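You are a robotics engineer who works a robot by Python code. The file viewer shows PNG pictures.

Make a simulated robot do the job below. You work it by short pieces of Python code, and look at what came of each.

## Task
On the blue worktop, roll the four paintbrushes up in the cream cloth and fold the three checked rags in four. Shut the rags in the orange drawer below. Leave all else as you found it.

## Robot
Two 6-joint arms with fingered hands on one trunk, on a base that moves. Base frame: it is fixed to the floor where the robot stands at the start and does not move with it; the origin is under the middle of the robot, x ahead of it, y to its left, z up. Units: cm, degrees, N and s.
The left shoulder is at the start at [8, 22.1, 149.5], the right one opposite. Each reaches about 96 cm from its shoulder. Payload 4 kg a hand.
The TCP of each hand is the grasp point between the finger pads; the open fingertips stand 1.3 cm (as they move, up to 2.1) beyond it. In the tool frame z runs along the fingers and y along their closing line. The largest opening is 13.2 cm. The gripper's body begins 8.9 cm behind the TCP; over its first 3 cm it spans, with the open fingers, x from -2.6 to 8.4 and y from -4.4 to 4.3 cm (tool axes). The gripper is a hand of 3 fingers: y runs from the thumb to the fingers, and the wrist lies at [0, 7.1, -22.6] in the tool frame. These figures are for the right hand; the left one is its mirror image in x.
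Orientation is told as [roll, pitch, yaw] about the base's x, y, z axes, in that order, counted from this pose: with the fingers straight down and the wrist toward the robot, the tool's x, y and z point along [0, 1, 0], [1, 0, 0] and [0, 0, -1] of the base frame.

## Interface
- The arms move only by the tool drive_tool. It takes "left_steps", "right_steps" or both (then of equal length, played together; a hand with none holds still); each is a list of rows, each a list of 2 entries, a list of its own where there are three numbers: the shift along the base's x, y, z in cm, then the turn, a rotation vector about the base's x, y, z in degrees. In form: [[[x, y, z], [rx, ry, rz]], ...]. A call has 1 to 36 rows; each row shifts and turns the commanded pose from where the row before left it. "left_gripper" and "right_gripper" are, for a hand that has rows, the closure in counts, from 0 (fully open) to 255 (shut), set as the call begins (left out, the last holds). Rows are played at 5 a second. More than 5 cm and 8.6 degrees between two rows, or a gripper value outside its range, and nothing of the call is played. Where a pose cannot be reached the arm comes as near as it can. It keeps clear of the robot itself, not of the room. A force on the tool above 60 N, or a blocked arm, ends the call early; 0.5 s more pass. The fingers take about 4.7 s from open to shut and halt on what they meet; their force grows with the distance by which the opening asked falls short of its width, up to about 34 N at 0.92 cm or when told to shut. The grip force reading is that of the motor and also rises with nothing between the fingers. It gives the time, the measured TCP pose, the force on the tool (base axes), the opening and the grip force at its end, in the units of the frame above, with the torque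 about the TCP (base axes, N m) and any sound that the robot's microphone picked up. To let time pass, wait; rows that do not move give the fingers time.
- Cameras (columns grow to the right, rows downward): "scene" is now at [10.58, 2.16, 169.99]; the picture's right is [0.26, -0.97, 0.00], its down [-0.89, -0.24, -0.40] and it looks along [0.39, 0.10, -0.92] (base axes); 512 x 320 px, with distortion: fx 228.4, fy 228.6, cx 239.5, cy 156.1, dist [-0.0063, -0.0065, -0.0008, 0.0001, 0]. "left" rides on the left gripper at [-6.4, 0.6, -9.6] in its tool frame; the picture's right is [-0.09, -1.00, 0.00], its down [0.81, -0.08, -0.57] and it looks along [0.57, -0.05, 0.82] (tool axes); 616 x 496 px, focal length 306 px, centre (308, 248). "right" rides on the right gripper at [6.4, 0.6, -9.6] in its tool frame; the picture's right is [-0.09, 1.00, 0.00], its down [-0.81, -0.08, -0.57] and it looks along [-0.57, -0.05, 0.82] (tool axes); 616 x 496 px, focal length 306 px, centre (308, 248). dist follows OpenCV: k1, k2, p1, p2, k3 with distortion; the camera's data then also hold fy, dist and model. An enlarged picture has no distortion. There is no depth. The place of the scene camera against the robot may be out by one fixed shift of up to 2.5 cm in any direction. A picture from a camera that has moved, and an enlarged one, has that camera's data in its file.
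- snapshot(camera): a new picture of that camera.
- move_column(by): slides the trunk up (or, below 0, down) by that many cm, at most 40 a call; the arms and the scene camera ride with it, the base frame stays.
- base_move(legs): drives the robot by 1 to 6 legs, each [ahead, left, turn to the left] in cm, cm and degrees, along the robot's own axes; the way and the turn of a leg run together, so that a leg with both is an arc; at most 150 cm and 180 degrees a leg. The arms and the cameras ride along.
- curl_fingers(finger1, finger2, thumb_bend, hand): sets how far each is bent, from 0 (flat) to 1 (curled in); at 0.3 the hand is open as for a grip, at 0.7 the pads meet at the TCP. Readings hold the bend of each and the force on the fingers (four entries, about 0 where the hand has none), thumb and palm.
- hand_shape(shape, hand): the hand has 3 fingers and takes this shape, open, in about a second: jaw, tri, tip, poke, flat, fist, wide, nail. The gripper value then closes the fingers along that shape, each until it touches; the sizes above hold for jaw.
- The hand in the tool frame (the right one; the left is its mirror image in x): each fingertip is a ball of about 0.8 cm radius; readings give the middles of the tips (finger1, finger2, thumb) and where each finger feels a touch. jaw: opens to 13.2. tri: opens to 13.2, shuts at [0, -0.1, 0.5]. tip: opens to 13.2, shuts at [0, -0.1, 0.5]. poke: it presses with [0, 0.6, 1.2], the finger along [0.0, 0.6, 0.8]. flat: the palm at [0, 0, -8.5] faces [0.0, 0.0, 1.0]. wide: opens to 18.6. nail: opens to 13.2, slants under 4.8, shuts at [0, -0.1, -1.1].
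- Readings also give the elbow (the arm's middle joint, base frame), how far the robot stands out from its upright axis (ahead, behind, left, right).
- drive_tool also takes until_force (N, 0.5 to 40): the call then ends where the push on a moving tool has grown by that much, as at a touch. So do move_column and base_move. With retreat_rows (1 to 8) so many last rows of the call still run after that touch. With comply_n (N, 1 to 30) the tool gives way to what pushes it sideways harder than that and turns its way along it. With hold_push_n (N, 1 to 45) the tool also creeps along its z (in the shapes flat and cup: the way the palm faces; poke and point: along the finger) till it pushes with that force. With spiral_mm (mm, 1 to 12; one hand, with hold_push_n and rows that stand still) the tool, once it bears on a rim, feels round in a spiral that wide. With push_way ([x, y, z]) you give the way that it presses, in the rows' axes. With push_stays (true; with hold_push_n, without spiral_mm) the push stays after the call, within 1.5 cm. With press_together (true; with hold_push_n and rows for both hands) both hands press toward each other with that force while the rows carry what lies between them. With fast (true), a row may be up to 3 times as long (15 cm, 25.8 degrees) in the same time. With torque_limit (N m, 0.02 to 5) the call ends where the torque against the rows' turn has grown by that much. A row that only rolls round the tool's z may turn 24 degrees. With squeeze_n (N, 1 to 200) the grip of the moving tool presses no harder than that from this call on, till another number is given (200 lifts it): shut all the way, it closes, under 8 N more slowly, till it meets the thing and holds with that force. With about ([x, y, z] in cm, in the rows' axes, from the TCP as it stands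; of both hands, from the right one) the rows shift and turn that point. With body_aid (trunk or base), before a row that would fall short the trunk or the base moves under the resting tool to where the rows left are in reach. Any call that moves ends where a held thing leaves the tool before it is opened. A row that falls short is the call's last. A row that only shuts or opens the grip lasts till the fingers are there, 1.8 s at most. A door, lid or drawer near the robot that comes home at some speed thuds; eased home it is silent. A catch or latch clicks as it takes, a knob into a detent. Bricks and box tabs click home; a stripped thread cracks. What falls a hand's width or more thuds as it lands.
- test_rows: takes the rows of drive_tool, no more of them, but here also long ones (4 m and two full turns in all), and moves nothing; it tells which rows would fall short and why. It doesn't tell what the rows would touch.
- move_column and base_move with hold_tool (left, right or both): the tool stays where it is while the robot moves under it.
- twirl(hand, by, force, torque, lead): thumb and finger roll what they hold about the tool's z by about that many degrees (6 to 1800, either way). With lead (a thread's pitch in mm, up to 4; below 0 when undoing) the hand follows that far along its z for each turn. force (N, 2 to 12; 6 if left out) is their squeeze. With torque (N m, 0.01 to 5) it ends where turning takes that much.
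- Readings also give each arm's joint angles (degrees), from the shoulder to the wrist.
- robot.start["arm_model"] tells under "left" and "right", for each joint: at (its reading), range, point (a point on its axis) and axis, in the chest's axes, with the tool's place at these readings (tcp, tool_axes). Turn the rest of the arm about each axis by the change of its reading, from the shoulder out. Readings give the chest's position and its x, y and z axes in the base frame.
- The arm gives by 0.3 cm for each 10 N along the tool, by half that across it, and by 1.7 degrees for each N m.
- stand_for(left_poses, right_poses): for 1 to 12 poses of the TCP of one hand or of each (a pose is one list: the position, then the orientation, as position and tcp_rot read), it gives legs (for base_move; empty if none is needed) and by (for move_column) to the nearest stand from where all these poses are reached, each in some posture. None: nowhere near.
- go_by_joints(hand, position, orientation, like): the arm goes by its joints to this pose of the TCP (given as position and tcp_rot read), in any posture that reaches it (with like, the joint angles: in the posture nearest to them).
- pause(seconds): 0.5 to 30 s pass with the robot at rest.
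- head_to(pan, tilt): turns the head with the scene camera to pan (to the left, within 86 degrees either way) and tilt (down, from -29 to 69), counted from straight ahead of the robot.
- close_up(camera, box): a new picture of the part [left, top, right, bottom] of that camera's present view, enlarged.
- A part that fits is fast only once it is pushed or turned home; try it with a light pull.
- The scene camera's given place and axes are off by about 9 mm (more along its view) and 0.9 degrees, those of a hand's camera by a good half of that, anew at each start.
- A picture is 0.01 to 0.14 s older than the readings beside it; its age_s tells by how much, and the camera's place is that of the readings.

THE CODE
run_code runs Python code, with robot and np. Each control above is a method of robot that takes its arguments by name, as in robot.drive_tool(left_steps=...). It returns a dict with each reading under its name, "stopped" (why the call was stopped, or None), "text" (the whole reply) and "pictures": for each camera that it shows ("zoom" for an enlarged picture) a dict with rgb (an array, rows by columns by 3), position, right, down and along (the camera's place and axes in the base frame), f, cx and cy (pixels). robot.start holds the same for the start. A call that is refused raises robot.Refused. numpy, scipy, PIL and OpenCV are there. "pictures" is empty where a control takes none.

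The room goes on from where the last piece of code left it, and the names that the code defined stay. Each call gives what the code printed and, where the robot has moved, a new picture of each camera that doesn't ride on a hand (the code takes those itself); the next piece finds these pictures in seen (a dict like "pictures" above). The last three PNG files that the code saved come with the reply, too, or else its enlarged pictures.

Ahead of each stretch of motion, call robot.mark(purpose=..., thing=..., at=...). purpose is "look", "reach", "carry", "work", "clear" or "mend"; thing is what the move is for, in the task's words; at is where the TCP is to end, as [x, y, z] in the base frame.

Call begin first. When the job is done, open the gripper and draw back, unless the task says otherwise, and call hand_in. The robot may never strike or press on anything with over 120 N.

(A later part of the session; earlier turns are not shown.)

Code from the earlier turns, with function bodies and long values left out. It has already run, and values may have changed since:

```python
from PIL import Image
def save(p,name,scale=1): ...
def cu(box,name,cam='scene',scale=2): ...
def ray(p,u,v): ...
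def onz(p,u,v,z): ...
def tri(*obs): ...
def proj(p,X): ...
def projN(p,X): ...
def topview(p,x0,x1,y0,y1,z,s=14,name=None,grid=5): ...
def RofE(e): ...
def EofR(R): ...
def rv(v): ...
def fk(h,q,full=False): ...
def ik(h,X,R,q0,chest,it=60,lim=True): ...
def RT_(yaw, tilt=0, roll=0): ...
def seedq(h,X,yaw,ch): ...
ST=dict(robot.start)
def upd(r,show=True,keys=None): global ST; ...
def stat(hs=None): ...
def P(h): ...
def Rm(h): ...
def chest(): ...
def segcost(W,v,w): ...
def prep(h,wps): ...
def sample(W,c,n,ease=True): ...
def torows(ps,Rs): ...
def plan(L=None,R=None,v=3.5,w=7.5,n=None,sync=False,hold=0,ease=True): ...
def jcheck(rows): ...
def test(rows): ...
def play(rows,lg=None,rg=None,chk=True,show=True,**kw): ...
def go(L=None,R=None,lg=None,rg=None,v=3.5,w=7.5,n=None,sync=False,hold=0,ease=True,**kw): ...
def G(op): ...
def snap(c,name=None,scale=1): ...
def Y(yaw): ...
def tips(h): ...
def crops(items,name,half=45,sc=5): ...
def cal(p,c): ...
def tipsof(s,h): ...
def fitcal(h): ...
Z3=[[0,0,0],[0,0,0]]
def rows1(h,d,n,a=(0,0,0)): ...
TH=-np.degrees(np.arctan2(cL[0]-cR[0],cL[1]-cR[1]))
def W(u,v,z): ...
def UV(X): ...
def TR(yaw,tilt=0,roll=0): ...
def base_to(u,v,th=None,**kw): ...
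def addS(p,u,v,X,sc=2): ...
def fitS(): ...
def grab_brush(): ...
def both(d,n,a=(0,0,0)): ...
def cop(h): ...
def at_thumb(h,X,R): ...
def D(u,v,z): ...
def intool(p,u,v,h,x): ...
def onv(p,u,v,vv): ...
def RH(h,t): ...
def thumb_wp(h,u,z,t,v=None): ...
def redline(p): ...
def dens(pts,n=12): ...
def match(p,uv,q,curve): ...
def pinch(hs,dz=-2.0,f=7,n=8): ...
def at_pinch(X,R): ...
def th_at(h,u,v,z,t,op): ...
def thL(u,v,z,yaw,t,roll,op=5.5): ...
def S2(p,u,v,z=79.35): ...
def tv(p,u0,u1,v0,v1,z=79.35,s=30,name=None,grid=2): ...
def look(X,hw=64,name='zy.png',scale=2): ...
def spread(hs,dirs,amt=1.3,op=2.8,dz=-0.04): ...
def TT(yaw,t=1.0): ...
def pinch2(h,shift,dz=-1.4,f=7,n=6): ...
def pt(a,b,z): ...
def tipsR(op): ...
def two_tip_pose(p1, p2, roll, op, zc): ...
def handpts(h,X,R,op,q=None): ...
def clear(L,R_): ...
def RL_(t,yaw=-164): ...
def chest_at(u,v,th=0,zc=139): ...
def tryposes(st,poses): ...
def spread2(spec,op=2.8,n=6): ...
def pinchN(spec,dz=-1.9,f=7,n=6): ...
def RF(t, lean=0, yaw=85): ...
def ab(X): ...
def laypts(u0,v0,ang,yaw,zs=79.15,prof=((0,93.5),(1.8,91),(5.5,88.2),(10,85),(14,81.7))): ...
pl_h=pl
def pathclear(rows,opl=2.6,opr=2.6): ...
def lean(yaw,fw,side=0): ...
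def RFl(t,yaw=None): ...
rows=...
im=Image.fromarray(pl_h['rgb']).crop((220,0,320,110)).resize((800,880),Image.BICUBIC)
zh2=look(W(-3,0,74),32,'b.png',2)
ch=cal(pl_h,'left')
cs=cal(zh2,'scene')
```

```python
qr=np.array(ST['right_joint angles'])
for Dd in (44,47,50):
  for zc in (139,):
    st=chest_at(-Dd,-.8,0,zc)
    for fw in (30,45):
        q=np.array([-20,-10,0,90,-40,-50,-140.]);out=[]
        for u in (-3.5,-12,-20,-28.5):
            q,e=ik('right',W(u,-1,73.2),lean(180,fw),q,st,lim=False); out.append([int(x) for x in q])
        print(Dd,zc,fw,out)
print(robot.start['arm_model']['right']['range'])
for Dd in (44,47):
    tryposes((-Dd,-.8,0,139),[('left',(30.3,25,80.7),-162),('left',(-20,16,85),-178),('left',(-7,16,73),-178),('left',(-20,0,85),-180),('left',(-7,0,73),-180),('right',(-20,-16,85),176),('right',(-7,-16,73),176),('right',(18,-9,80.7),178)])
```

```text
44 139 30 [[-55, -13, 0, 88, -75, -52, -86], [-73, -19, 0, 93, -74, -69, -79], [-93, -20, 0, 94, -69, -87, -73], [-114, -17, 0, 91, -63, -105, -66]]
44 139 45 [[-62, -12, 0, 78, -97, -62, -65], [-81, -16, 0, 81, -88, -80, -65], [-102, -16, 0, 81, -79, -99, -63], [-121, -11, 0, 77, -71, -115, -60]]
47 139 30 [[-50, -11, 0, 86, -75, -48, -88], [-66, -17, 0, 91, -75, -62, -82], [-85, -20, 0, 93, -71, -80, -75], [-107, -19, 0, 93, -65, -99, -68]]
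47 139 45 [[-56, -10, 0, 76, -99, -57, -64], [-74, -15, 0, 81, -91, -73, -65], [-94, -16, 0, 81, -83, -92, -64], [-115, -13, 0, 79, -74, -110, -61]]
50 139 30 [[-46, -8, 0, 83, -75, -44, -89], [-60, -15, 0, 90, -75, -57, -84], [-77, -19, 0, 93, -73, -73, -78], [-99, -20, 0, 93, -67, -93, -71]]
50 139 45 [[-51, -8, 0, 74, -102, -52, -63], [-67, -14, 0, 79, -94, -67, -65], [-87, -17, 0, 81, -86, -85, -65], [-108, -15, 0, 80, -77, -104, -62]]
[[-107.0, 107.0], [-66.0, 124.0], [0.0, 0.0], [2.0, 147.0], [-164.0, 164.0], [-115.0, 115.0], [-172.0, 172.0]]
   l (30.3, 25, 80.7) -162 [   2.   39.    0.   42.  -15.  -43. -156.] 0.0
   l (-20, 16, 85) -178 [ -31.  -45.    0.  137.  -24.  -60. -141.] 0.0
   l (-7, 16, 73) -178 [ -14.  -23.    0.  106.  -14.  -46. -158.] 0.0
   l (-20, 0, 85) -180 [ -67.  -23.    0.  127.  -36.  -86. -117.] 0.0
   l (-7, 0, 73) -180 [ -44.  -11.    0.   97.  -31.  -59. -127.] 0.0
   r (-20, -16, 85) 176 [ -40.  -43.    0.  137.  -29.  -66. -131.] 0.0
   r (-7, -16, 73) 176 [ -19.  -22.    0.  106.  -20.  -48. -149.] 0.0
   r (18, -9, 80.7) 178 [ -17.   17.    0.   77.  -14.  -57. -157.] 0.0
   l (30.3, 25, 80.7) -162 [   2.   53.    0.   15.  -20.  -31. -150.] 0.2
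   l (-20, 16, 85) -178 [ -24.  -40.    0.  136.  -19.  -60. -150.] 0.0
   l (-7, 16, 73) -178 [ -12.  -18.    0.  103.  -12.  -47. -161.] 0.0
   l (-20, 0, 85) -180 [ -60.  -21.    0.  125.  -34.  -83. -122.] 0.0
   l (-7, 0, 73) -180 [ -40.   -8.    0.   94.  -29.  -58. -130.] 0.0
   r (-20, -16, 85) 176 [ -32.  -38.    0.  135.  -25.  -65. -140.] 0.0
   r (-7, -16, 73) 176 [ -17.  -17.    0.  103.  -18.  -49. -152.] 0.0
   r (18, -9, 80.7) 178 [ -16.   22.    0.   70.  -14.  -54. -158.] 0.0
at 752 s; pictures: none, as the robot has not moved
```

```python
x0,y0,h0=ST['robot x, y, heading']
def rel(Dd,vb,th,X,R):
    # pose as it would be relative to the robot if the base stood at (-Dd,vb,th)
    Rb=rv([0,0,h0-(TH+th)]); return (np.array([x0,y0,0])+Rb@(X-W(-Dd,vb,0)), Rb@R)
def trel(h,Dd,vb,th,poses):
    rows=plan(**{h[0].upper():[rel(Dd,vb,th,*p) for p in poses]},v=4.9,w=8.4,ease=False)
    n=len(rows[h])
    t=robot.test_rows(**{h+'_steps':rows[h][:36]})['text']
    return n,[l[:170] for l in t.split('\n') if 'short' in l]
for Dd,vb,th in ((44,-.8,0),(44,1.5,0),(44,1.5,8)):
  for fw,sd in ((35,0),(35,15),(35,25),(28,20)):
    R_=lean(180,fw,sd)
    st=chest_at(-Dd,vb,th,139); q=np.array([-20,-10,0,90,-40,-50,-140.]);out=[]
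    for u in (-3.5,-16,-28.5):
        q,e=ik('right',W(u,-2.5,73.2),R_,q,st,lim=False); out.append([int(x) for x in q])
    print(Dd,vb,th,fw,sd,out,trel('right',Dd,vb,th,[(W(-8,-12,86),lean(165,10,8)),(W(-7,-2.5,78),R_),(W(-3.5,-2.5,73.2),R_),(W(-28.5,-2.5,73.2),R_)]))
print(UV(W(0,0,0)+lean(180,35,20)@np.array([0,7.1,-22.6])))
```

```text
44 -0.8 0 35 0 [[-55, -15, 0, 87, -84, -53, -78], [-86, -21, 0, 91, -76, -81, -71], [-118, -17, 0, 89, -65, -110, -62]] (33, ["right hand would fall short: row 2, 32, 33 (row 2: the arm would meet the robot's body; short by 1.2 cm and 1.0 degrees; no clear posture reaches the last pose from here;"])
44 -0.8 0 35 15 [[-45, -21, 0, 90, -96, -33, -60], [-83, -29, 0, 94, -84, -67, -56], [-126, -24, 0, 92, -67, -106, -49]] (34, ["right hand would fall short: row 2, 33, 34 (row 2: the arm would meet the robot's body; short by 1.2 cm and 1.0 degrees; no clear posture reaches the last pose from here;"])
44 -0.8 0 35 25 [[-36, -23, 0, 89, -123, -19, -30], [-76, -32, 0, 94, -94, -56, -43], [-132, -28, 0, 92, -68, -104, -38]] (35, ["right hand would fall short: row 2, 34, 35 (row 2: the arm would meet the robot's body; short by 1.4 cm and 1.0 degrees; no clear posture reaches the last pose from here;"])
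44 -0.8 0 28 20 [[-38, -21, 0, 93, -82, -20, -71], [-73, -32, 0, 99, -81, -52, -57], [-123, -29, 0, 98, -65, -98, -45]] (33, ["right hand would fall short: row 2, 32, 33 (row 2: the arm would meet the robot's body; short by 1.1 cm and 1.0 degrees; no clear posture reaches the last pose from here;"])
44 1.5 0 35 0 [[-52, -18, 0, 89, -85, -50, -77], [-85, -24, 0, 93, -77, -80, -70], [-121, -20, 0, 91, -63, -112, -60]] (32, ["right hand would fall short: row 2, 3, 4, 5, 6, 7, 8, 9, 10, 11, 12, 13, 14, 15, 16, 17, 18, 19, 25, 26, 27, 28, 29, 30, 31, 32 (row 2: the arm would meet the robot's bod"])
44 1.5 0 35 15 [[-40, -23, 0, 91, -100, -28, -57], [-81, -32, 0, 96, -85, -66, -55], [-130, -26, 0, 93, -64, -109, -46]] (33, ["right hand would fall short: row 2, 3, 32, 33 (row 2: the arm would meet the robot's body; short by 1.2 cm and 1.0 degrees; no clear posture reaches the last pose from he"])
44 1.5 0 35 25 [[-29, -24, 0, 90, -139, -16, -16], [-73, -35, 0, 95, -97, -53, -40], [-138, -30, 0, 93, -64, -109, -34]] (34, ['right hand would fall short: row 2, 3, 4, 5, 6, 7, 8, 9, 10, 11, 12, 13, 14, 15, 16, 17, 18, 19, 20, 21, 27, 28, 29, 30, 31, 32, 33, 34 (row 2: the arm would meet the rob'])
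44 1.5 0 28 20 [[-32, -23, 0, 95, -84, -15, -71], [-69, -35, 0, 100, -84, -49, -55], [-129, -31, 0, 99, -62, -102, -41]] (32, ["right hand would fall short: row 2, 3, 4, 5, 6, 7, 8, 9, 10, 11, 12, 13, 14, 15, 16, 17, 18, 19, 25, 26, 27, 28, 29, 30, 31, 32 (row 2: the arm would meet the robot's bod"])
44 1.5 8 35 0 [[-49, -22, 0, 92, -85, -54, -75], [-87, -26, 0, 94, -73, -89, -67], [-121, -19, 0, 90, -58, -120, -56]] (30, ["right hand would fall short: row 2, 3, 4, 5, 6, 7, 8, 9, 10, 11, 12, 13, 14, 15, 16, 17, 23, 24, 25, 26, 27, 28, 29, 30 (row 2: the arm would meet the robot's body; short"])
44 1.5 8 35 15 [[-36, -27, 0, 94, -101, -32, -55], [-88, -33, 0, 97, -79, -79, -52], [-133, -25, 0, 93, -58, -118, -42]] (31, ["right hand would fall short: row 2, 3, 4, 5, 6, 7, 8, 9, 10, 11, 12, 13, 14, 15, 16, 17, 18, 24, 25, 26, 27, 28, 29, 30, 31 (row 2: the arm would meet the robot's body; s"])
44 1.5 8 35 25 [[-23, -29, 0, 92, -139, -18, -15], [-85, -37, 0, 96, -87, -70, -39], [-142, -28, 0, 92, -58, -119, -30]] (32, ["right hand would fall short: row 2, 3, 4, 5, 6, 7, 8, 9, 10, 11, 12, 13, 14, 15, 16, 17, 18, 25, 26, 27, 28, 29, 30, 31, 32 (row 2: the arm would meet the robot's body; s"])
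44 1.5 8 28 20 [[-26, -28, 0, 97, -90, -17, -64], [-76, -37, 0, 101, -80, -62, -51], [-133, -30, 0, 98, -56, -112, -36]] (30, ["right hand would fall short: row 2, 3, 4, 5, 6, 7, 8, 9, 10, 11, 12, 13, 14, 15, 16, 23, 24, 25, 26, 27, 28, 29, 30 (row 2: the arm would meet the robot's body; short by "])
[-18.    -7.73  13.32]
at 752 s; pictures: scene
```

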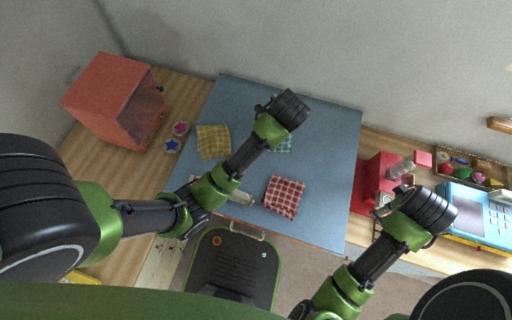

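```python
print('stool feet',UV(onz(ch,80,268,0)),UV(onz(ch,25,347,0)),UV(onz(ch,33,362,0)))
s=snap('scene')
print('floor seen by scene, bottom edge',[UV(onz(s,x,y,0)).round(0).tolist() for x,y in ((150,280),(290,280),(420,300),(500,310))])
print('left cabinet',[UV(onz(s,x,y,76)).round(0).tolist() for x,y in ((160,213),(127,283))])
save(s,'a.png',2)
save(pl_h,'b.png',1.5)
print(list(robot.start['pictures']))
save(robot.start['pictures']['scene'],'c.png',2)
```

```text
stool feet [-90.2  -97.66   0.  ] [-138.52 -158.99    0.  ] [-139.86 -172.91    0.  ]
floor seen by scene, bottom edge [[-42.0, 50.0, 0.0], [-15.0, -32.0, 0.0], [-2.0, -110.0, 0.0], [6.0, -158.0, 0.0]]
left cabinet [[-7.0, 33.0, 76.0], [-31.0, 34.0, 76.0]]
['scene', 'right', 'left']
at 752 s; pictures: a.png, b.png, c.png
```

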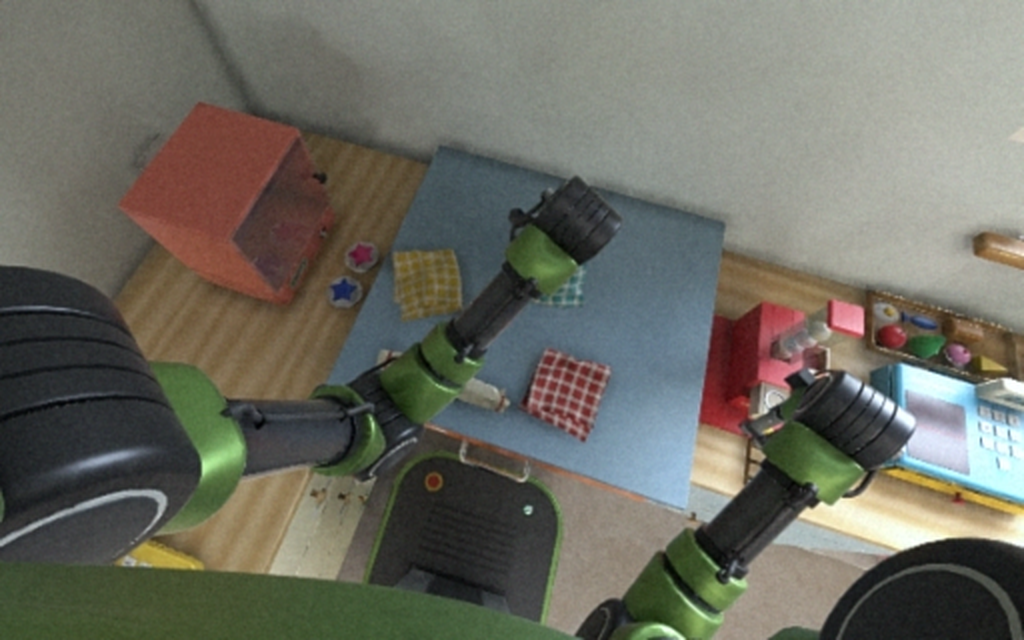

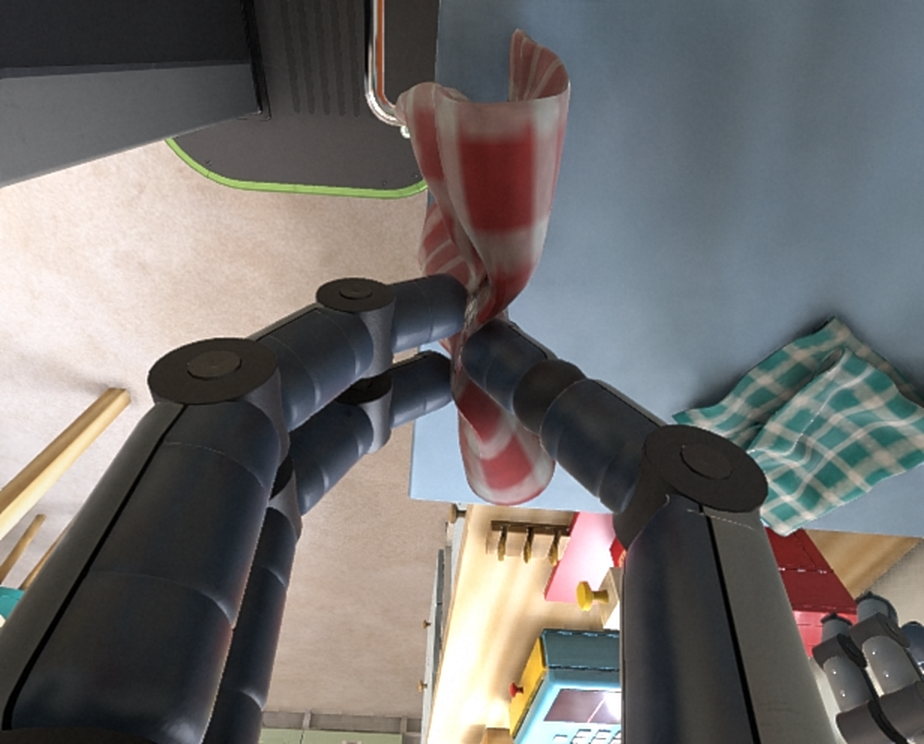

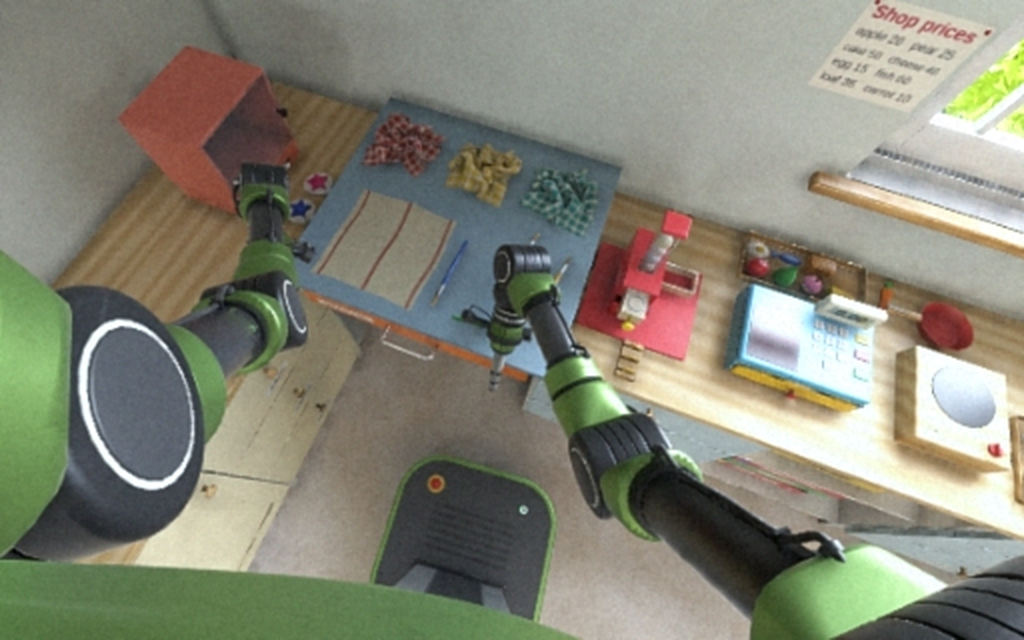

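```python
robot.mark(purpose='reach',thing='orange drawer',at=W(-3.5,-1,73.2).tolist())
base_to(-50,-.8,TH)
print(UV(P('left')),UV(P('right')))
zh3=look(W(-3,0,74),40,'b.png',2)
pl=snap('left','l.png'); pr=snap('right','r.png')
```

```text
t754.5 L p[41.09, 22.71, 95.79] r[-0.3, -0.4, 173.4] F[0.4, -0.1, 0.9] op0.27 gf19.7 ff[0.0, 0.0, 0.1, 0.0, 0.0, 0.1] q[-35, 11, 0, 113, -21, -89, -152]
t754.5 R p[22.98, -11.06, 92.95] r[0.3, 0.1, 133.4] F[0.7, -0.5, 0.0] op2.8 gf0.0 ff[0.1, 0.1, 0.0, 0.1, 0.1, 0.1] q[26, -19, 0, 138, -10, -80, -167]
base [-50.24  -0.27   0.  ] 0.04827055750855358
[-1.05 -1.94 95.79] [-15.81 -37.3   92.95]
at 755 s; pictures: scene, b.png, l.png, r.png
```

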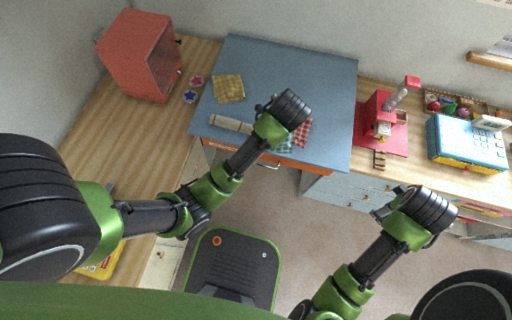

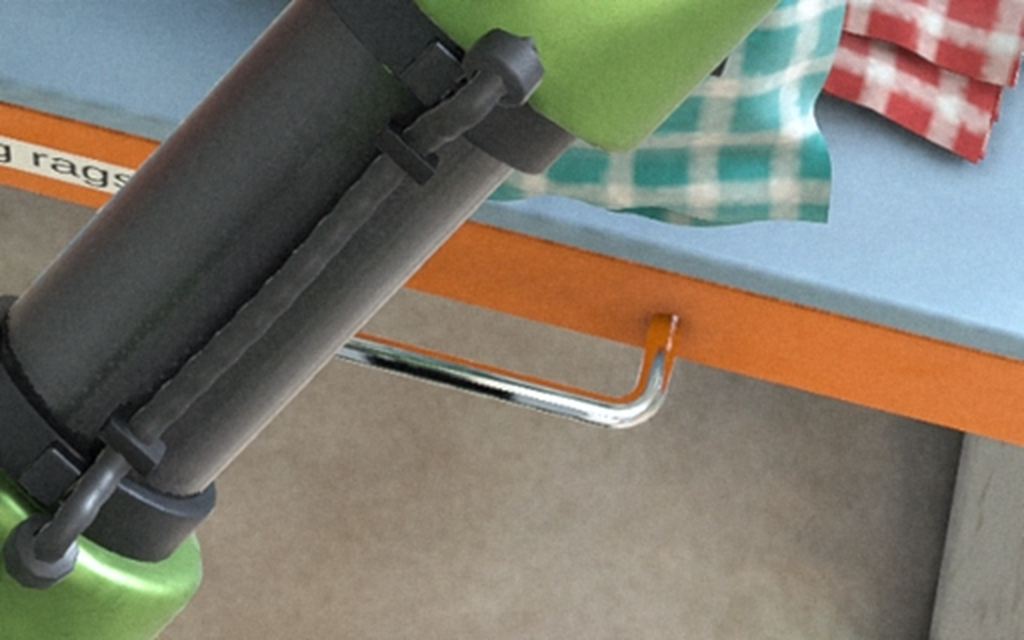

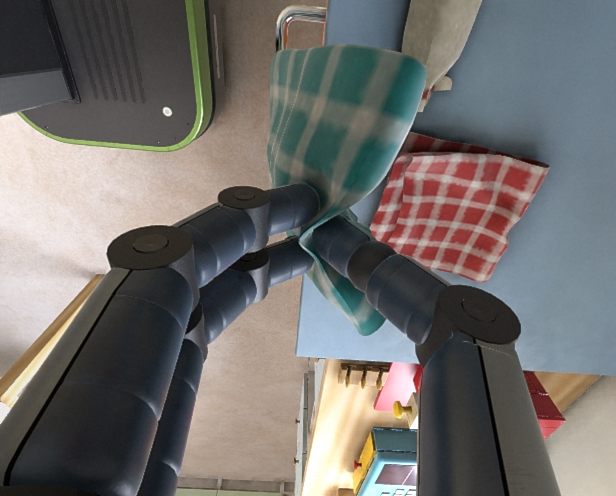

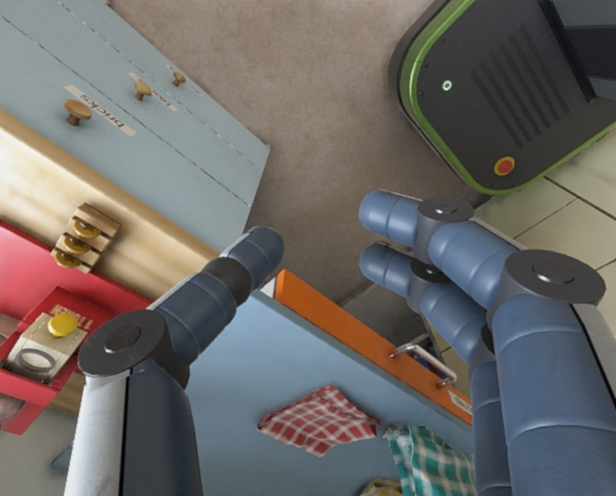

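```python
zr=cu([370,310,480,400],'a.png','right',1.5)
zl=cu([250,0,350,80],'b.png','left',1.5)
zr2=cu([230,240,330,330],'c.png','right',1.2)
```

```text
at 755 s; pictures: a.png, b.png, c.png
```

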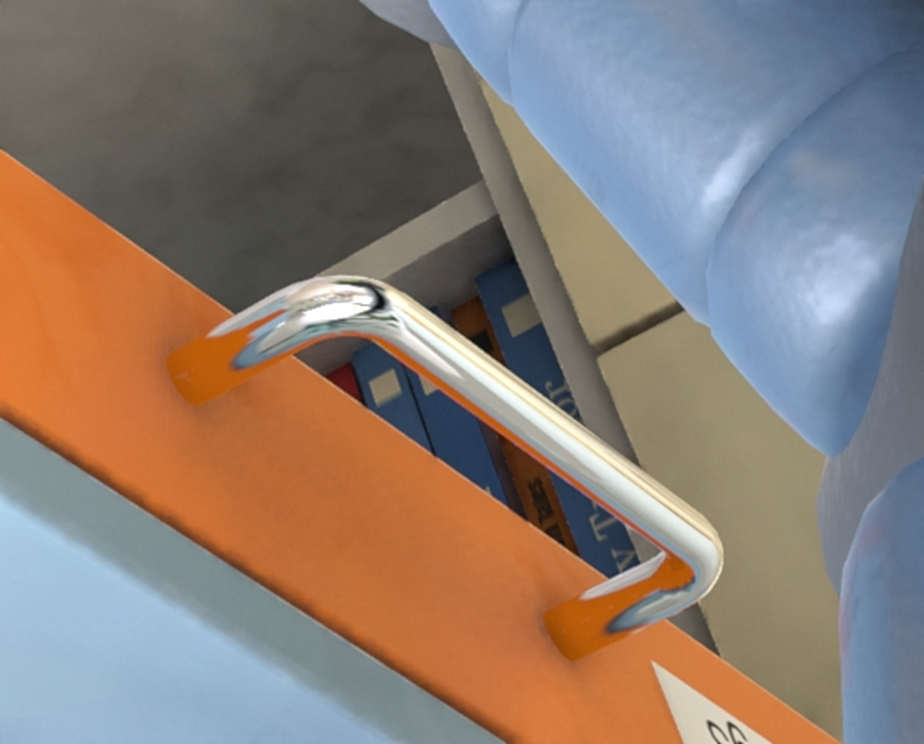

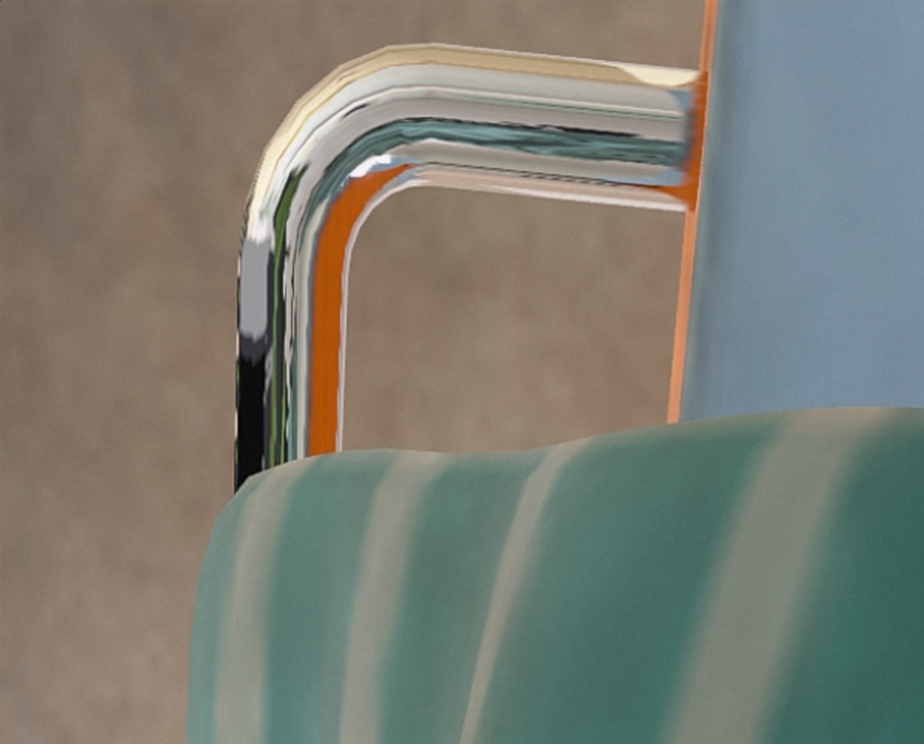

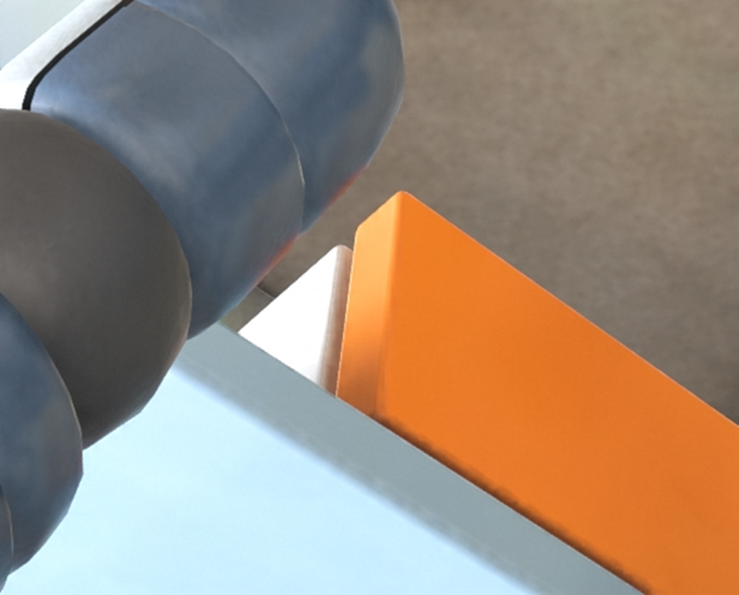

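```python
cR=cal(zr,'right'); cL=cal(zl,'left'); cS=cal(zh3,'scene'); cR2=cal(zr2,'right')
XL,e=tri((cR,562/1.5,634/1.5),(cL,700/1.5,141/1.5)); print('left foot',UV(XL),np.round(e,2))
XR,e=tri((cR,184/1.5,380/1.5),(cS,663/2,322/2)); print('right foot',UV(XR),np.round(e,2))
def onu(p,x,y,u):
    o,dd=ray(p,x,y); n=D(1,0,0); return o+dd*((W(u,0,0)-o)@n)/(dd@n)
zb=XL[2]; uf=UV(XL)[0]
print('bar L',UV(onz(cL,290/1.5,380/1.5,zb)),'bar R',UV(onz(cR,540/1.5,425/1.5,zb)),'bar S',UV(onz(cS,480/2,383/2,zb)))
print('right foot by plane',UV(onu(cR,184/1.5,380/1.5,uf)))
print('panel bottom corner',UV(onu(cR2,402/1.2,191/1.2,uf)),'top',UV(onu(cR2,378/1.2,417/1.2,uf)),'bottom mid',UV(onu(cR,420/1.5,445/1.5,uf)),'top mid',UV(onu(cR,300/1.5,608/1.5,uf)),'worktop',UV(onu(cR,260/1.5,660/1.5,uf)))
print('back corner',UV(onz(cR2,357/1.2,230/1.2,UV(onu(cR2,402/1.2,191/1.2,uf))[2])))
print('table corner',UV(onz(cal(pl,'left'),296,356,79.15)),'edge',UV(onz(cL,705/1.5,300/1.5,79)))
```

```text
left foot [-0.3   5.61 74.4 ] [0.04 0.04]
right foot [-0.28 -6.2  74.24] [0.12 0.12]
bar L [-3.79  3.57 74.4 ] bar R [-3.89 -0.59 74.4 ] bar S [-4.12 -0.96 74.4 ]
right foot by plane [-0.3  -6.47 74.47]
panel bottom corner [ -0.3  -27.49  71.93] top [ -0.3  -27.53  77.97] bottom mid [-0.3   2.2  71.75] top mid [-0.3  -4.55 78.03] worktop [-0.3  -6.35 79.66]
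back corner [  1.04 -27.48  71.93]
table corner [ -0.22 -32.59  79.15] edge [-0.24  4.44 79.  ]
at 755 s; pictures: none, as the robot has not moved
```

```python
BAR=np.array([-3.85,-.8,74.25]); fw=40; Rh=lean(180,fw,0); tz=Rh[:,2]
Pg=W(*BAR)+tz*0.3
wp=[(W(-10,-29,91),lean(152,8)),(W(-10.5,-14,85),lean(170,24)),(Pg-tz*7.5+D(0,-1.5,0),lean(179,38)),(Pg-tz*4,Rh)]
rows=plan(R=wp,v=3.5); jcheck(rows); print(min(pathclear(rows,0,2.6)))
full=plan(R=wp+[(Pg,Rh),(Pg+D(-25,0,0),lean(180,34,0))],v=4.9,w=8.4,ease=False); jcheck(full); print(test(full))
if test(rows):
    robot.mark(purpose='reach',thing='orange drawer',at=Pg.tolist())
    play(rows,rg=G(2.7))
    pr=snap('right','r.png'); print([UV(t) for t in tips('right')])
    z=look(W(-3,-2,76),32,'zy.png')
```

```text
jc right 15 min [ -55.  -30.    0.   90.  -88.  -79. -165.] max [ 23. -14.   0. 137. -11. -47. -80.] minabsJ6 47.0 err 0.0
6.4
  jc right 33 min [-103.  -30.    0.   81.  -93.  -97. -165.] max [ 21. -10.   0. 137. -11. -47. -70.] minabsJ6 47.0 err 0.0
True
t758.0 R p[36.01, 24.38, 77.17] r[-0.1, 39.9, 174.5] F[-1.2, 2.2, 0.8] op2.65 gf0.1 ff[0.0, 0.0, 0.0, 0.0, 0.0, 0.0] q[-54, -14, 0, 91, -88, -52, -80]
  > right joints allow a turn about the tool's z of: [290.0, -40.0]
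[array([-7.55, -2.06, 75.48]), array([-7.57,  0.4 , 75.45]), array([-4.28, -0.8 , 78.18])]
at 758 s; pictures: scene, r.png, zy.png
```

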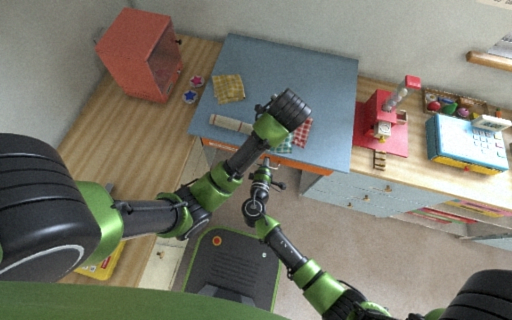

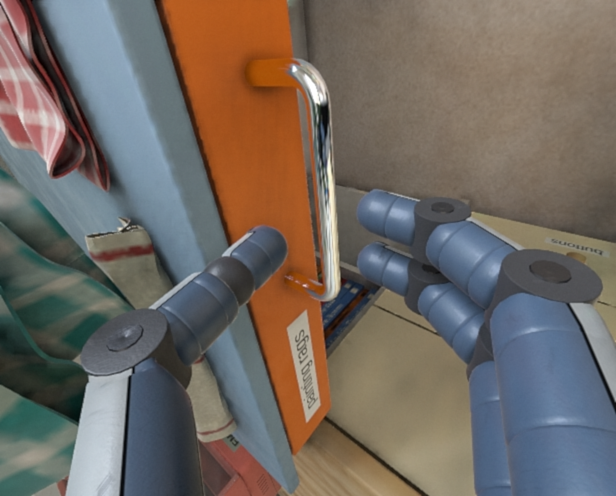

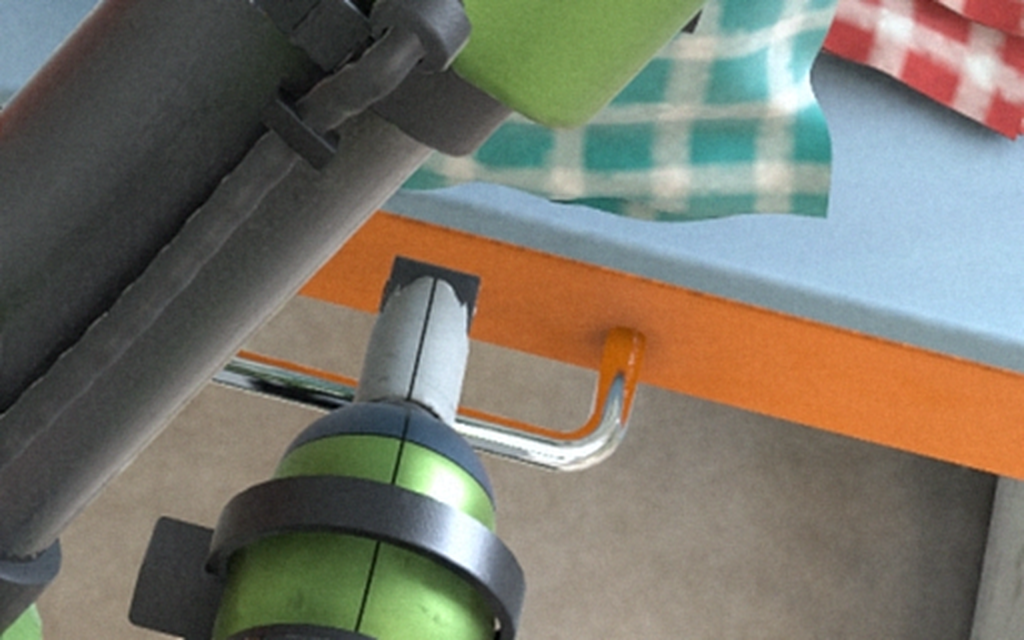

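```python
c=cal(pr,'right')
Xf,e=tri((c,252,73),(cR,184/1.5,380/1.5),(cS,663/2,322/2)); print(UV(Xf),np.round(e,2))
print(UV(onz(c,326,200,Xf[2])),UV(onu(c,326,200,-3.85)),proj(c,W(*BAR)))
B=onz(c,326,200,Xf[2]); BAR[0]=(UV(B)[0]-3.85)/2; BAR[2]=Xf[2]; print(BAR)
if abs(BAR[0]+3.85)<.4 and abs(BAR[2]-74.25)<.5:
    Pg=W(*BAR)+tz*0.3
    go(R=[(Pg,Rh)],v=1.2,until_force=6)
    play({'right':[Z3]*4},rg=255,squeeze_n=20,chk=False)
    pr=snap('right','r.png'); print([UV(t) for t in tips('right')])
```

```text
[-0.27 -6.17 74.15] [0.09 0.17 0.09]
[-4.04 -0.92 74.15] [-3.85 -0.77 73.91] [321.71 202.3 ]
[-3.94 -0.8  74.15]
t760.2 R p[38.44, 24.13, 73.84] r[-0.1, 39.9, 174.5] F[-1.4, 2.1, 1.2] op2.65 gf0.1 ff[0.0, 0.1, 0.1, 0.1, 0.0, 0.0] q[-50, -10, 0, 81, -94, -48, -73]
  > right joints allow a turn about the tool's z of: [290.0, -40.0]
t762.4 R p[38.58, 24.03, 73.42] r[0.3, 40.1, 174.4] F[0.9, 2.7, -4.2] op0.01 gf19.9 ff[8.4, 8.2, 0.1, 0.1, 10.0, 0.1] q[-50, -10, 0, 80, -94, -49, -72]
  > right joints allow a turn about the tool's z of: [290.0, -40.0]
[array([-3.91, -2.09, 72.66]), array([-3.88,  0.39, 72.69]), array([-3.44, -0.89, 73.51])]
at 762 s; pictures: scene, r.png
```

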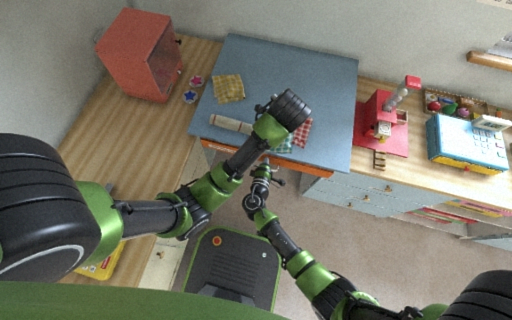

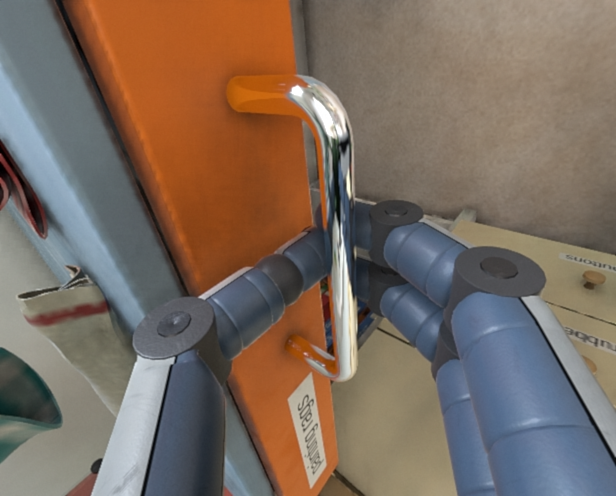

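```python
robot.mark(purpose='work',thing='orange drawer',at=(P('right')+D(-25,0,0)).tolist())
rows=rows1('right',D(-25,0,0),16)
if test(rows):
    play(rows,until_force=20,comply_n=6)
    print(UV(P('right')))
    pl=snap('left','l.png'); pr=snap('right','r.png')
    z=look(W(-12,0,74),88,'zy.png')
```

```text
TEST: right hand would fall short: row 16 (row 16: joint 1 at its end (1 is at the shoulder); short by 0.4 cm and 0.0 degrees; the last pose is in reach with the trunk moved by 10.0 cm; with body_aid the robot looks for a place from which the rows are in reach)
right fingertips at the last pose, as now bent (base frame): [[13.2, 25.3, 73.1], [13.5, 27.7, 73.1], [13.8, 26.5, 73.9]]
at 762 s; pictures: scene
```

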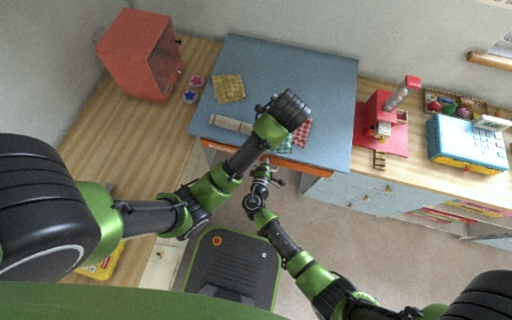

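```python
rows=rows1('right',D(-24,0,0),16)
if test(rows):
    play(rows,until_force=20,comply_n=6)
    print(UV(P('right')))
    pl=snap('left','l.png'); pr=snap('right','r.png')
    z=look(W(-12,0,74),88,'zy.png')
```

```text
t772.4 R p[14.87, 26.31, 73.43] r[0.1, 40.9, 174.3] F[3.2, -1.7, -2.9] op0.0 gf20.2 ff[7.8, 7.9, 0.0, 0.1, 11.7, 0.1] q[-105, -18, 0, 86, -76, -100, -66]
  > right joints allow a turn about the tool's z of: [30.0, -90.0]
[-27.5   -0.89  73.43]
at 772 s; pictures: scene, l.png, r.png, zy.png
```

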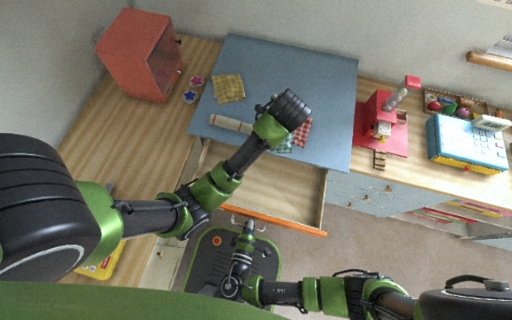

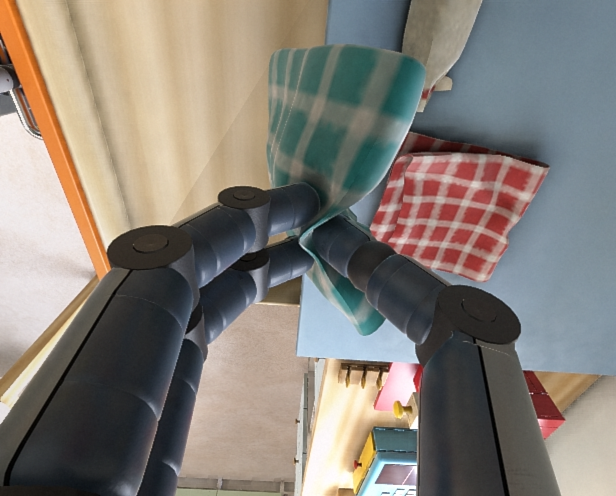

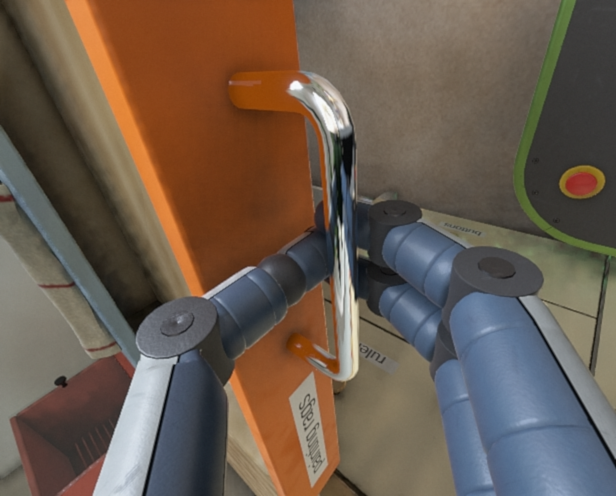

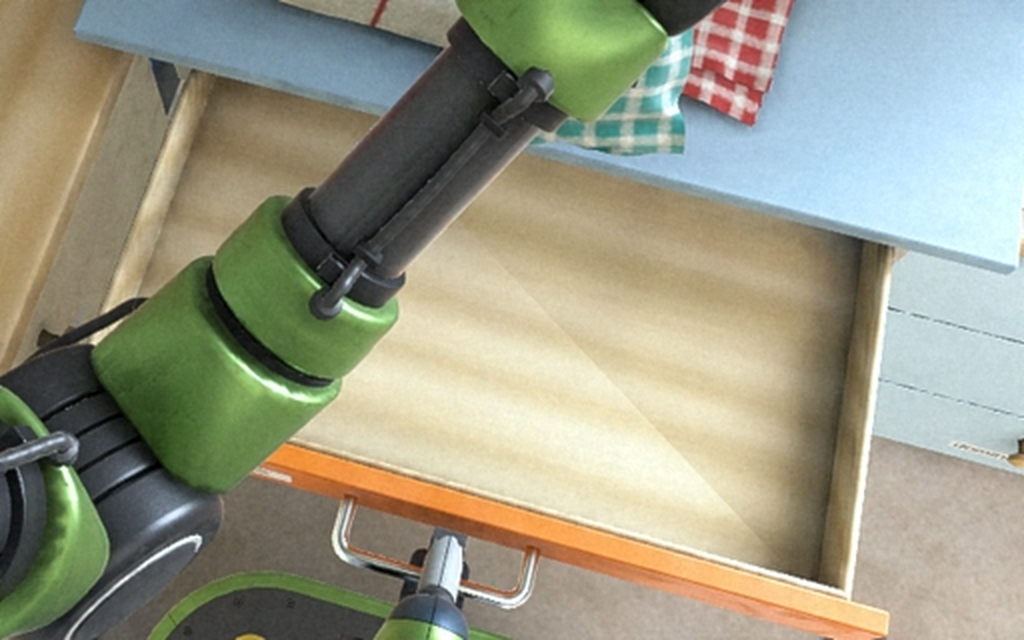

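```python
cs=cal(z,'scene'); c=cal(pl,'left')
zl=cu([0,0,330,330],'a.png','left',1.6)
for zz in (71.5,72,72.5,73,73.5):
    a1,a2=UV(onz(cs,480/2,256/2,zz)),UV(onz(cs,760/2,535/2,zz)); b=UV(onz(c,215,155,zz))
    t=(a2-a1)[:2]; t/=np.linalg.norm(t); print(zz,'seam offset',round(float(np.cross(t,(b-a1)[:2])),2),'right floor edge',UV(onz(cs,838/2,430/2,zz)),'left',UV(onz(cs,182/2,185/2,zz)),'front floor',UV(onz(c,95,130,zz)))
for zz in (76,77,77.8): print(zz,'right top',UV(onz(cs,866/2,430/2,zz)),UV(onz(cs,873/2,430/2,zz)),'front top',UV(onz(cs,600/2,522/2,zz)),UV(onz(cs,600/2,528/2,zz)),UV(onz(cs,600/2,548/2,zz)),'left top',UV(onz(cs,157/2,185/2,zz)))
```

```text
71.5 seam offset 0.59 right floor edge [-11.69 -24.9   71.5 ] left [-6.63 23.81 71.5 ] front floor [-23.88  -6.06  71.5 ]
72 seam offset 0.78 right floor edge [-11.85 -24.75  72.  ] left [-6.81 23.69 72.  ] front floor [-23.55  -5.91  72.  ]
72.5 seam offset 0.97 right floor edge [-12.  -24.6  72.5] left [-7.   23.57 72.5 ] front floor [-23.21  -5.76  72.5 ]
73 seam offset 1.16 right floor edge [-12.15 -24.45  73.  ] left [-7.18 23.45 73.  ] front floor [-22.88  -5.61  73.  ]
73.5 seam offset 1.35 right floor edge [-12.31 -24.3   73.5 ] left [-7.36 23.32 73.5 ] front floor [-22.54  -5.45  73.5 ]
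76 right top [-12.59 -25.32  76.  ] [-12.46 -25.76  76.  ] front top [-22.91  -9.8   76.  ] [-23.27  -9.87  76.  ] [-24.46 -10.12  76.  ] left top [-8.74 24.37 76.  ]
77 right top [-12.9  -24.99  77.  ] [-12.78 -25.43  77.  ] front top [-23.1   -9.66  77.  ] [-23.46  -9.73  77.  ] [-24.64  -9.97  77.  ] left top [-9.1  24.11 77.  ]
77.8 right top [-13.15 -24.74  77.8 ] [-13.03 -25.17  77.8 ] front top [-23.25  -9.55  77.8 ] [-23.61  -9.62  77.8 ] [-24.77  -9.86  77.8 ] left top [-9.38 23.89 77.8 ]
at 772 s; pictures: a.png
```

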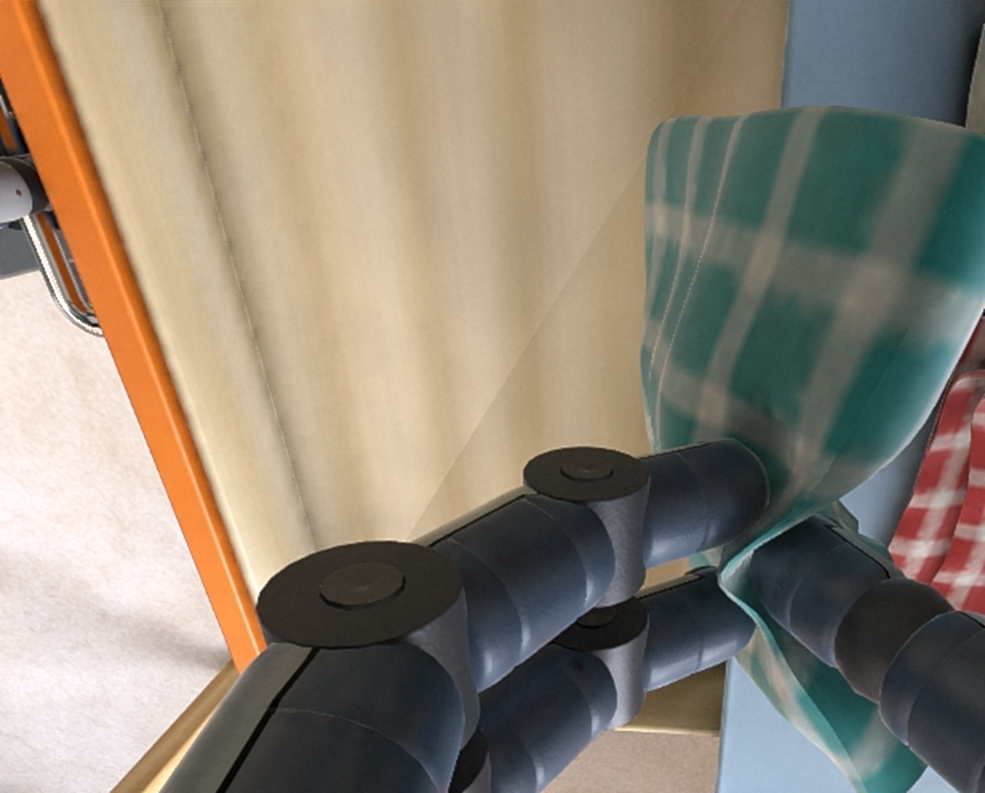

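```python
ZF=72.8
pL0,RL0=P('left'),Rm('left')
Rw=[(W(-28.9,-.9,74.9),lean(180,35)),(W(-29.6,-2,78.5),lean(180,25)),(W(-24,-11,85),lean(178,10)),(W(-8,-19,89),TR(175)),(W(6,-19,89),TR(175))]
Lw=[(pL0,RL0),(pL0+D(-.5,0,0),RL0),(W(-4,-1.5,95),TR(-181)),(W(-14,-.4,91),TR(-180)),(W(-20,-.4,86.5),TR(-180))]
rows=plan(L=Lw,R=Rw,sync=True,v=3.2,hold=1)
rows={h:[Z3]*4+r for h,r in rows.items()}
print(pathclear(rows,0,2.7)); jcheck(rows)
if test(rows):
    robot.mark(purpose='carry',thing='green checked rag',at=Lw[-1][0].tolist())
    play(rows,rg=G(2.7))
    pl=snap('left','l.png'); pr=snap('right','r.png')
    z=look(W(-12,0,74),88,'zy.png')
```

```text
[17.0, 17.0, 17.0, 17.0, 16.3, 14.1, 11.3, 9.9, 9.4, 10.2, 11.1, 11.6, 10.8, 8.8, 7.1, 6.5, 7.3, 8.2, 9.7, 11.2, 11.2, 10.8, 10.5, 10.5]
  jc left 24 min [ -56.  -16.    0.  112.  -32.  -89. -152.] max [ -35.   11.    0.  126.  -21.  -84. -128.] minabsJ6 84.0 err 0.0
  jc right 24 min [-105.  -39.    0.   86.  -76. -100. -170.] max [ -6.   7.   0. 136.  -7. -63. -66.] minabsJ6 63.0 err 0.0
t779.9 L p[22.39, 26.11, 86.52] r[0.2, -0.1, 174.4] F[0.6, 0.2, 1.6] op0.28 gf20.2 ff[0.0, 0.1, 0.0, 0.0, 0.0, 0.0] q[-56, -16, 0, 125, -32, -84, -128]
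t779.9 R p[46.25, 5.27, 89.27] r[0.0, -0.4, 169.6] F[-1.2, -0.2, -0.5] op2.77 gf0.0 ff[0.0, 0.0, 0.0, 0.0, 0.0, 0.0] q[-6, 6, 0, 106, -7, -74, -170]
  > left joints allow a turn about the tool's z of: [40.0, -40.0]
  > right joints allow a turn about the tool's z of: [90.0, 0.0]
at 780 s; pictures: scene, l.png, r.png, zy.png
```

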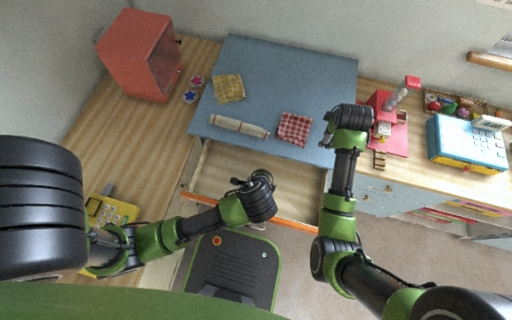

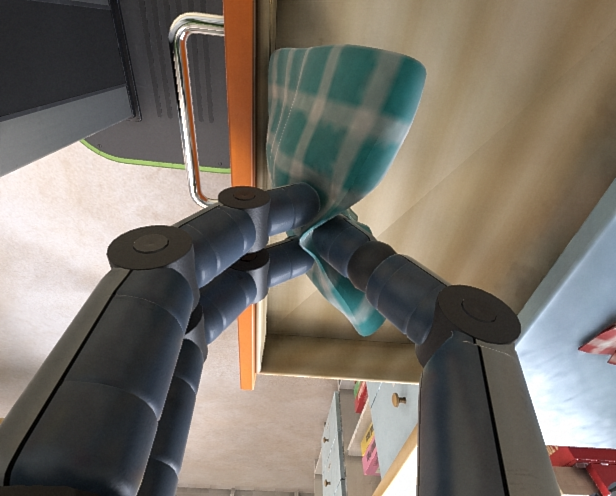

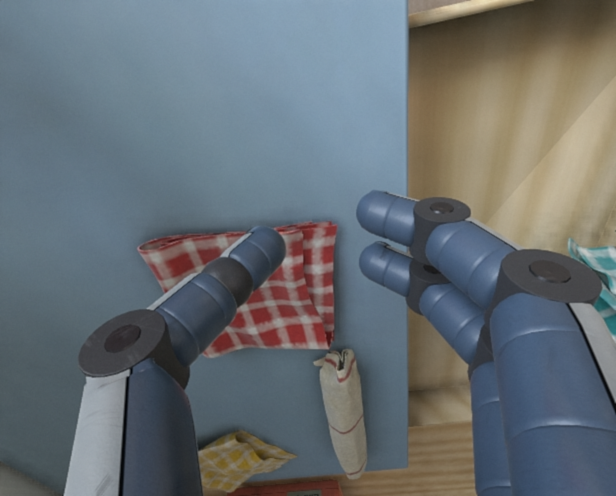

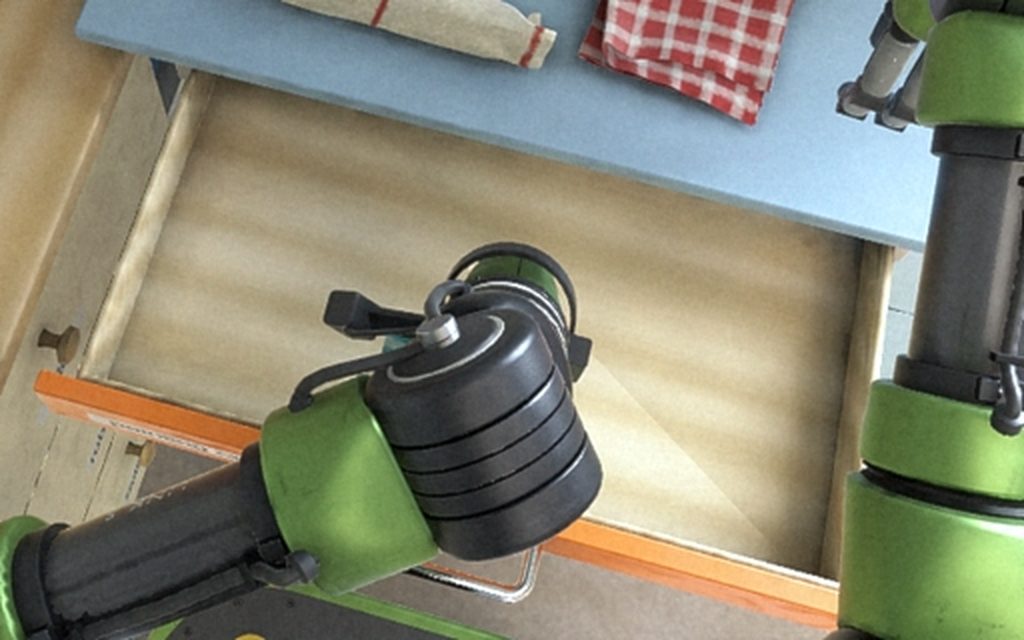

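```python
c2=cal(pl,'left')
for zz in (72,72.5,73,73.5):
    print(zz,UV(onz(c2,276.5,15,zz))[0],UV(onz(c,101,130,zz))[0],UV(onz(c,90,87,zz))[0],'| right junction',UV(onz(c2,330,338,zz)),'seam',round(float(np.cross(t,(UV(onz(c2,420,182,zz))-UV(onz(c,215,152,zz)))[:2])),2))
zz_=cu([240,0,340,80],'a.png','left',1.2)
cr=cal(pr,'right'); print([UV(onu(cr,570,240,u_)) for u_ in (-21,-20,-19,-18)])
```

```text
72 -22.52115821836522 -22.90466665796861 -22.73204068544232 | right junction [-14.77 -24.36  72.  ] seam -1.25
72.5 -22.472394506354398 -22.579031117024034 -22.408985940256755 | right junction [-14.88 -23.74  72.5 ] seam -1.56
73 -22.42363079434358 -22.253395576079463 -22.085931195071197 | right junction [-14.99 -23.11  73.  ] seam -1.88
73.5 -22.37486708233276 -21.927760035134888 -21.76287644988563 | right junction [-15.11 -22.48  73.5 ] seam -2.19
[array([-21.  ,  -0.74,  69.74]), array([-20.  ,  -1.68,  70.83]), array([-19.  ,  -2.62,  71.92]), array([-18.  ,  -3.56,  73.02])]
at 780 s; pictures: a.png
```

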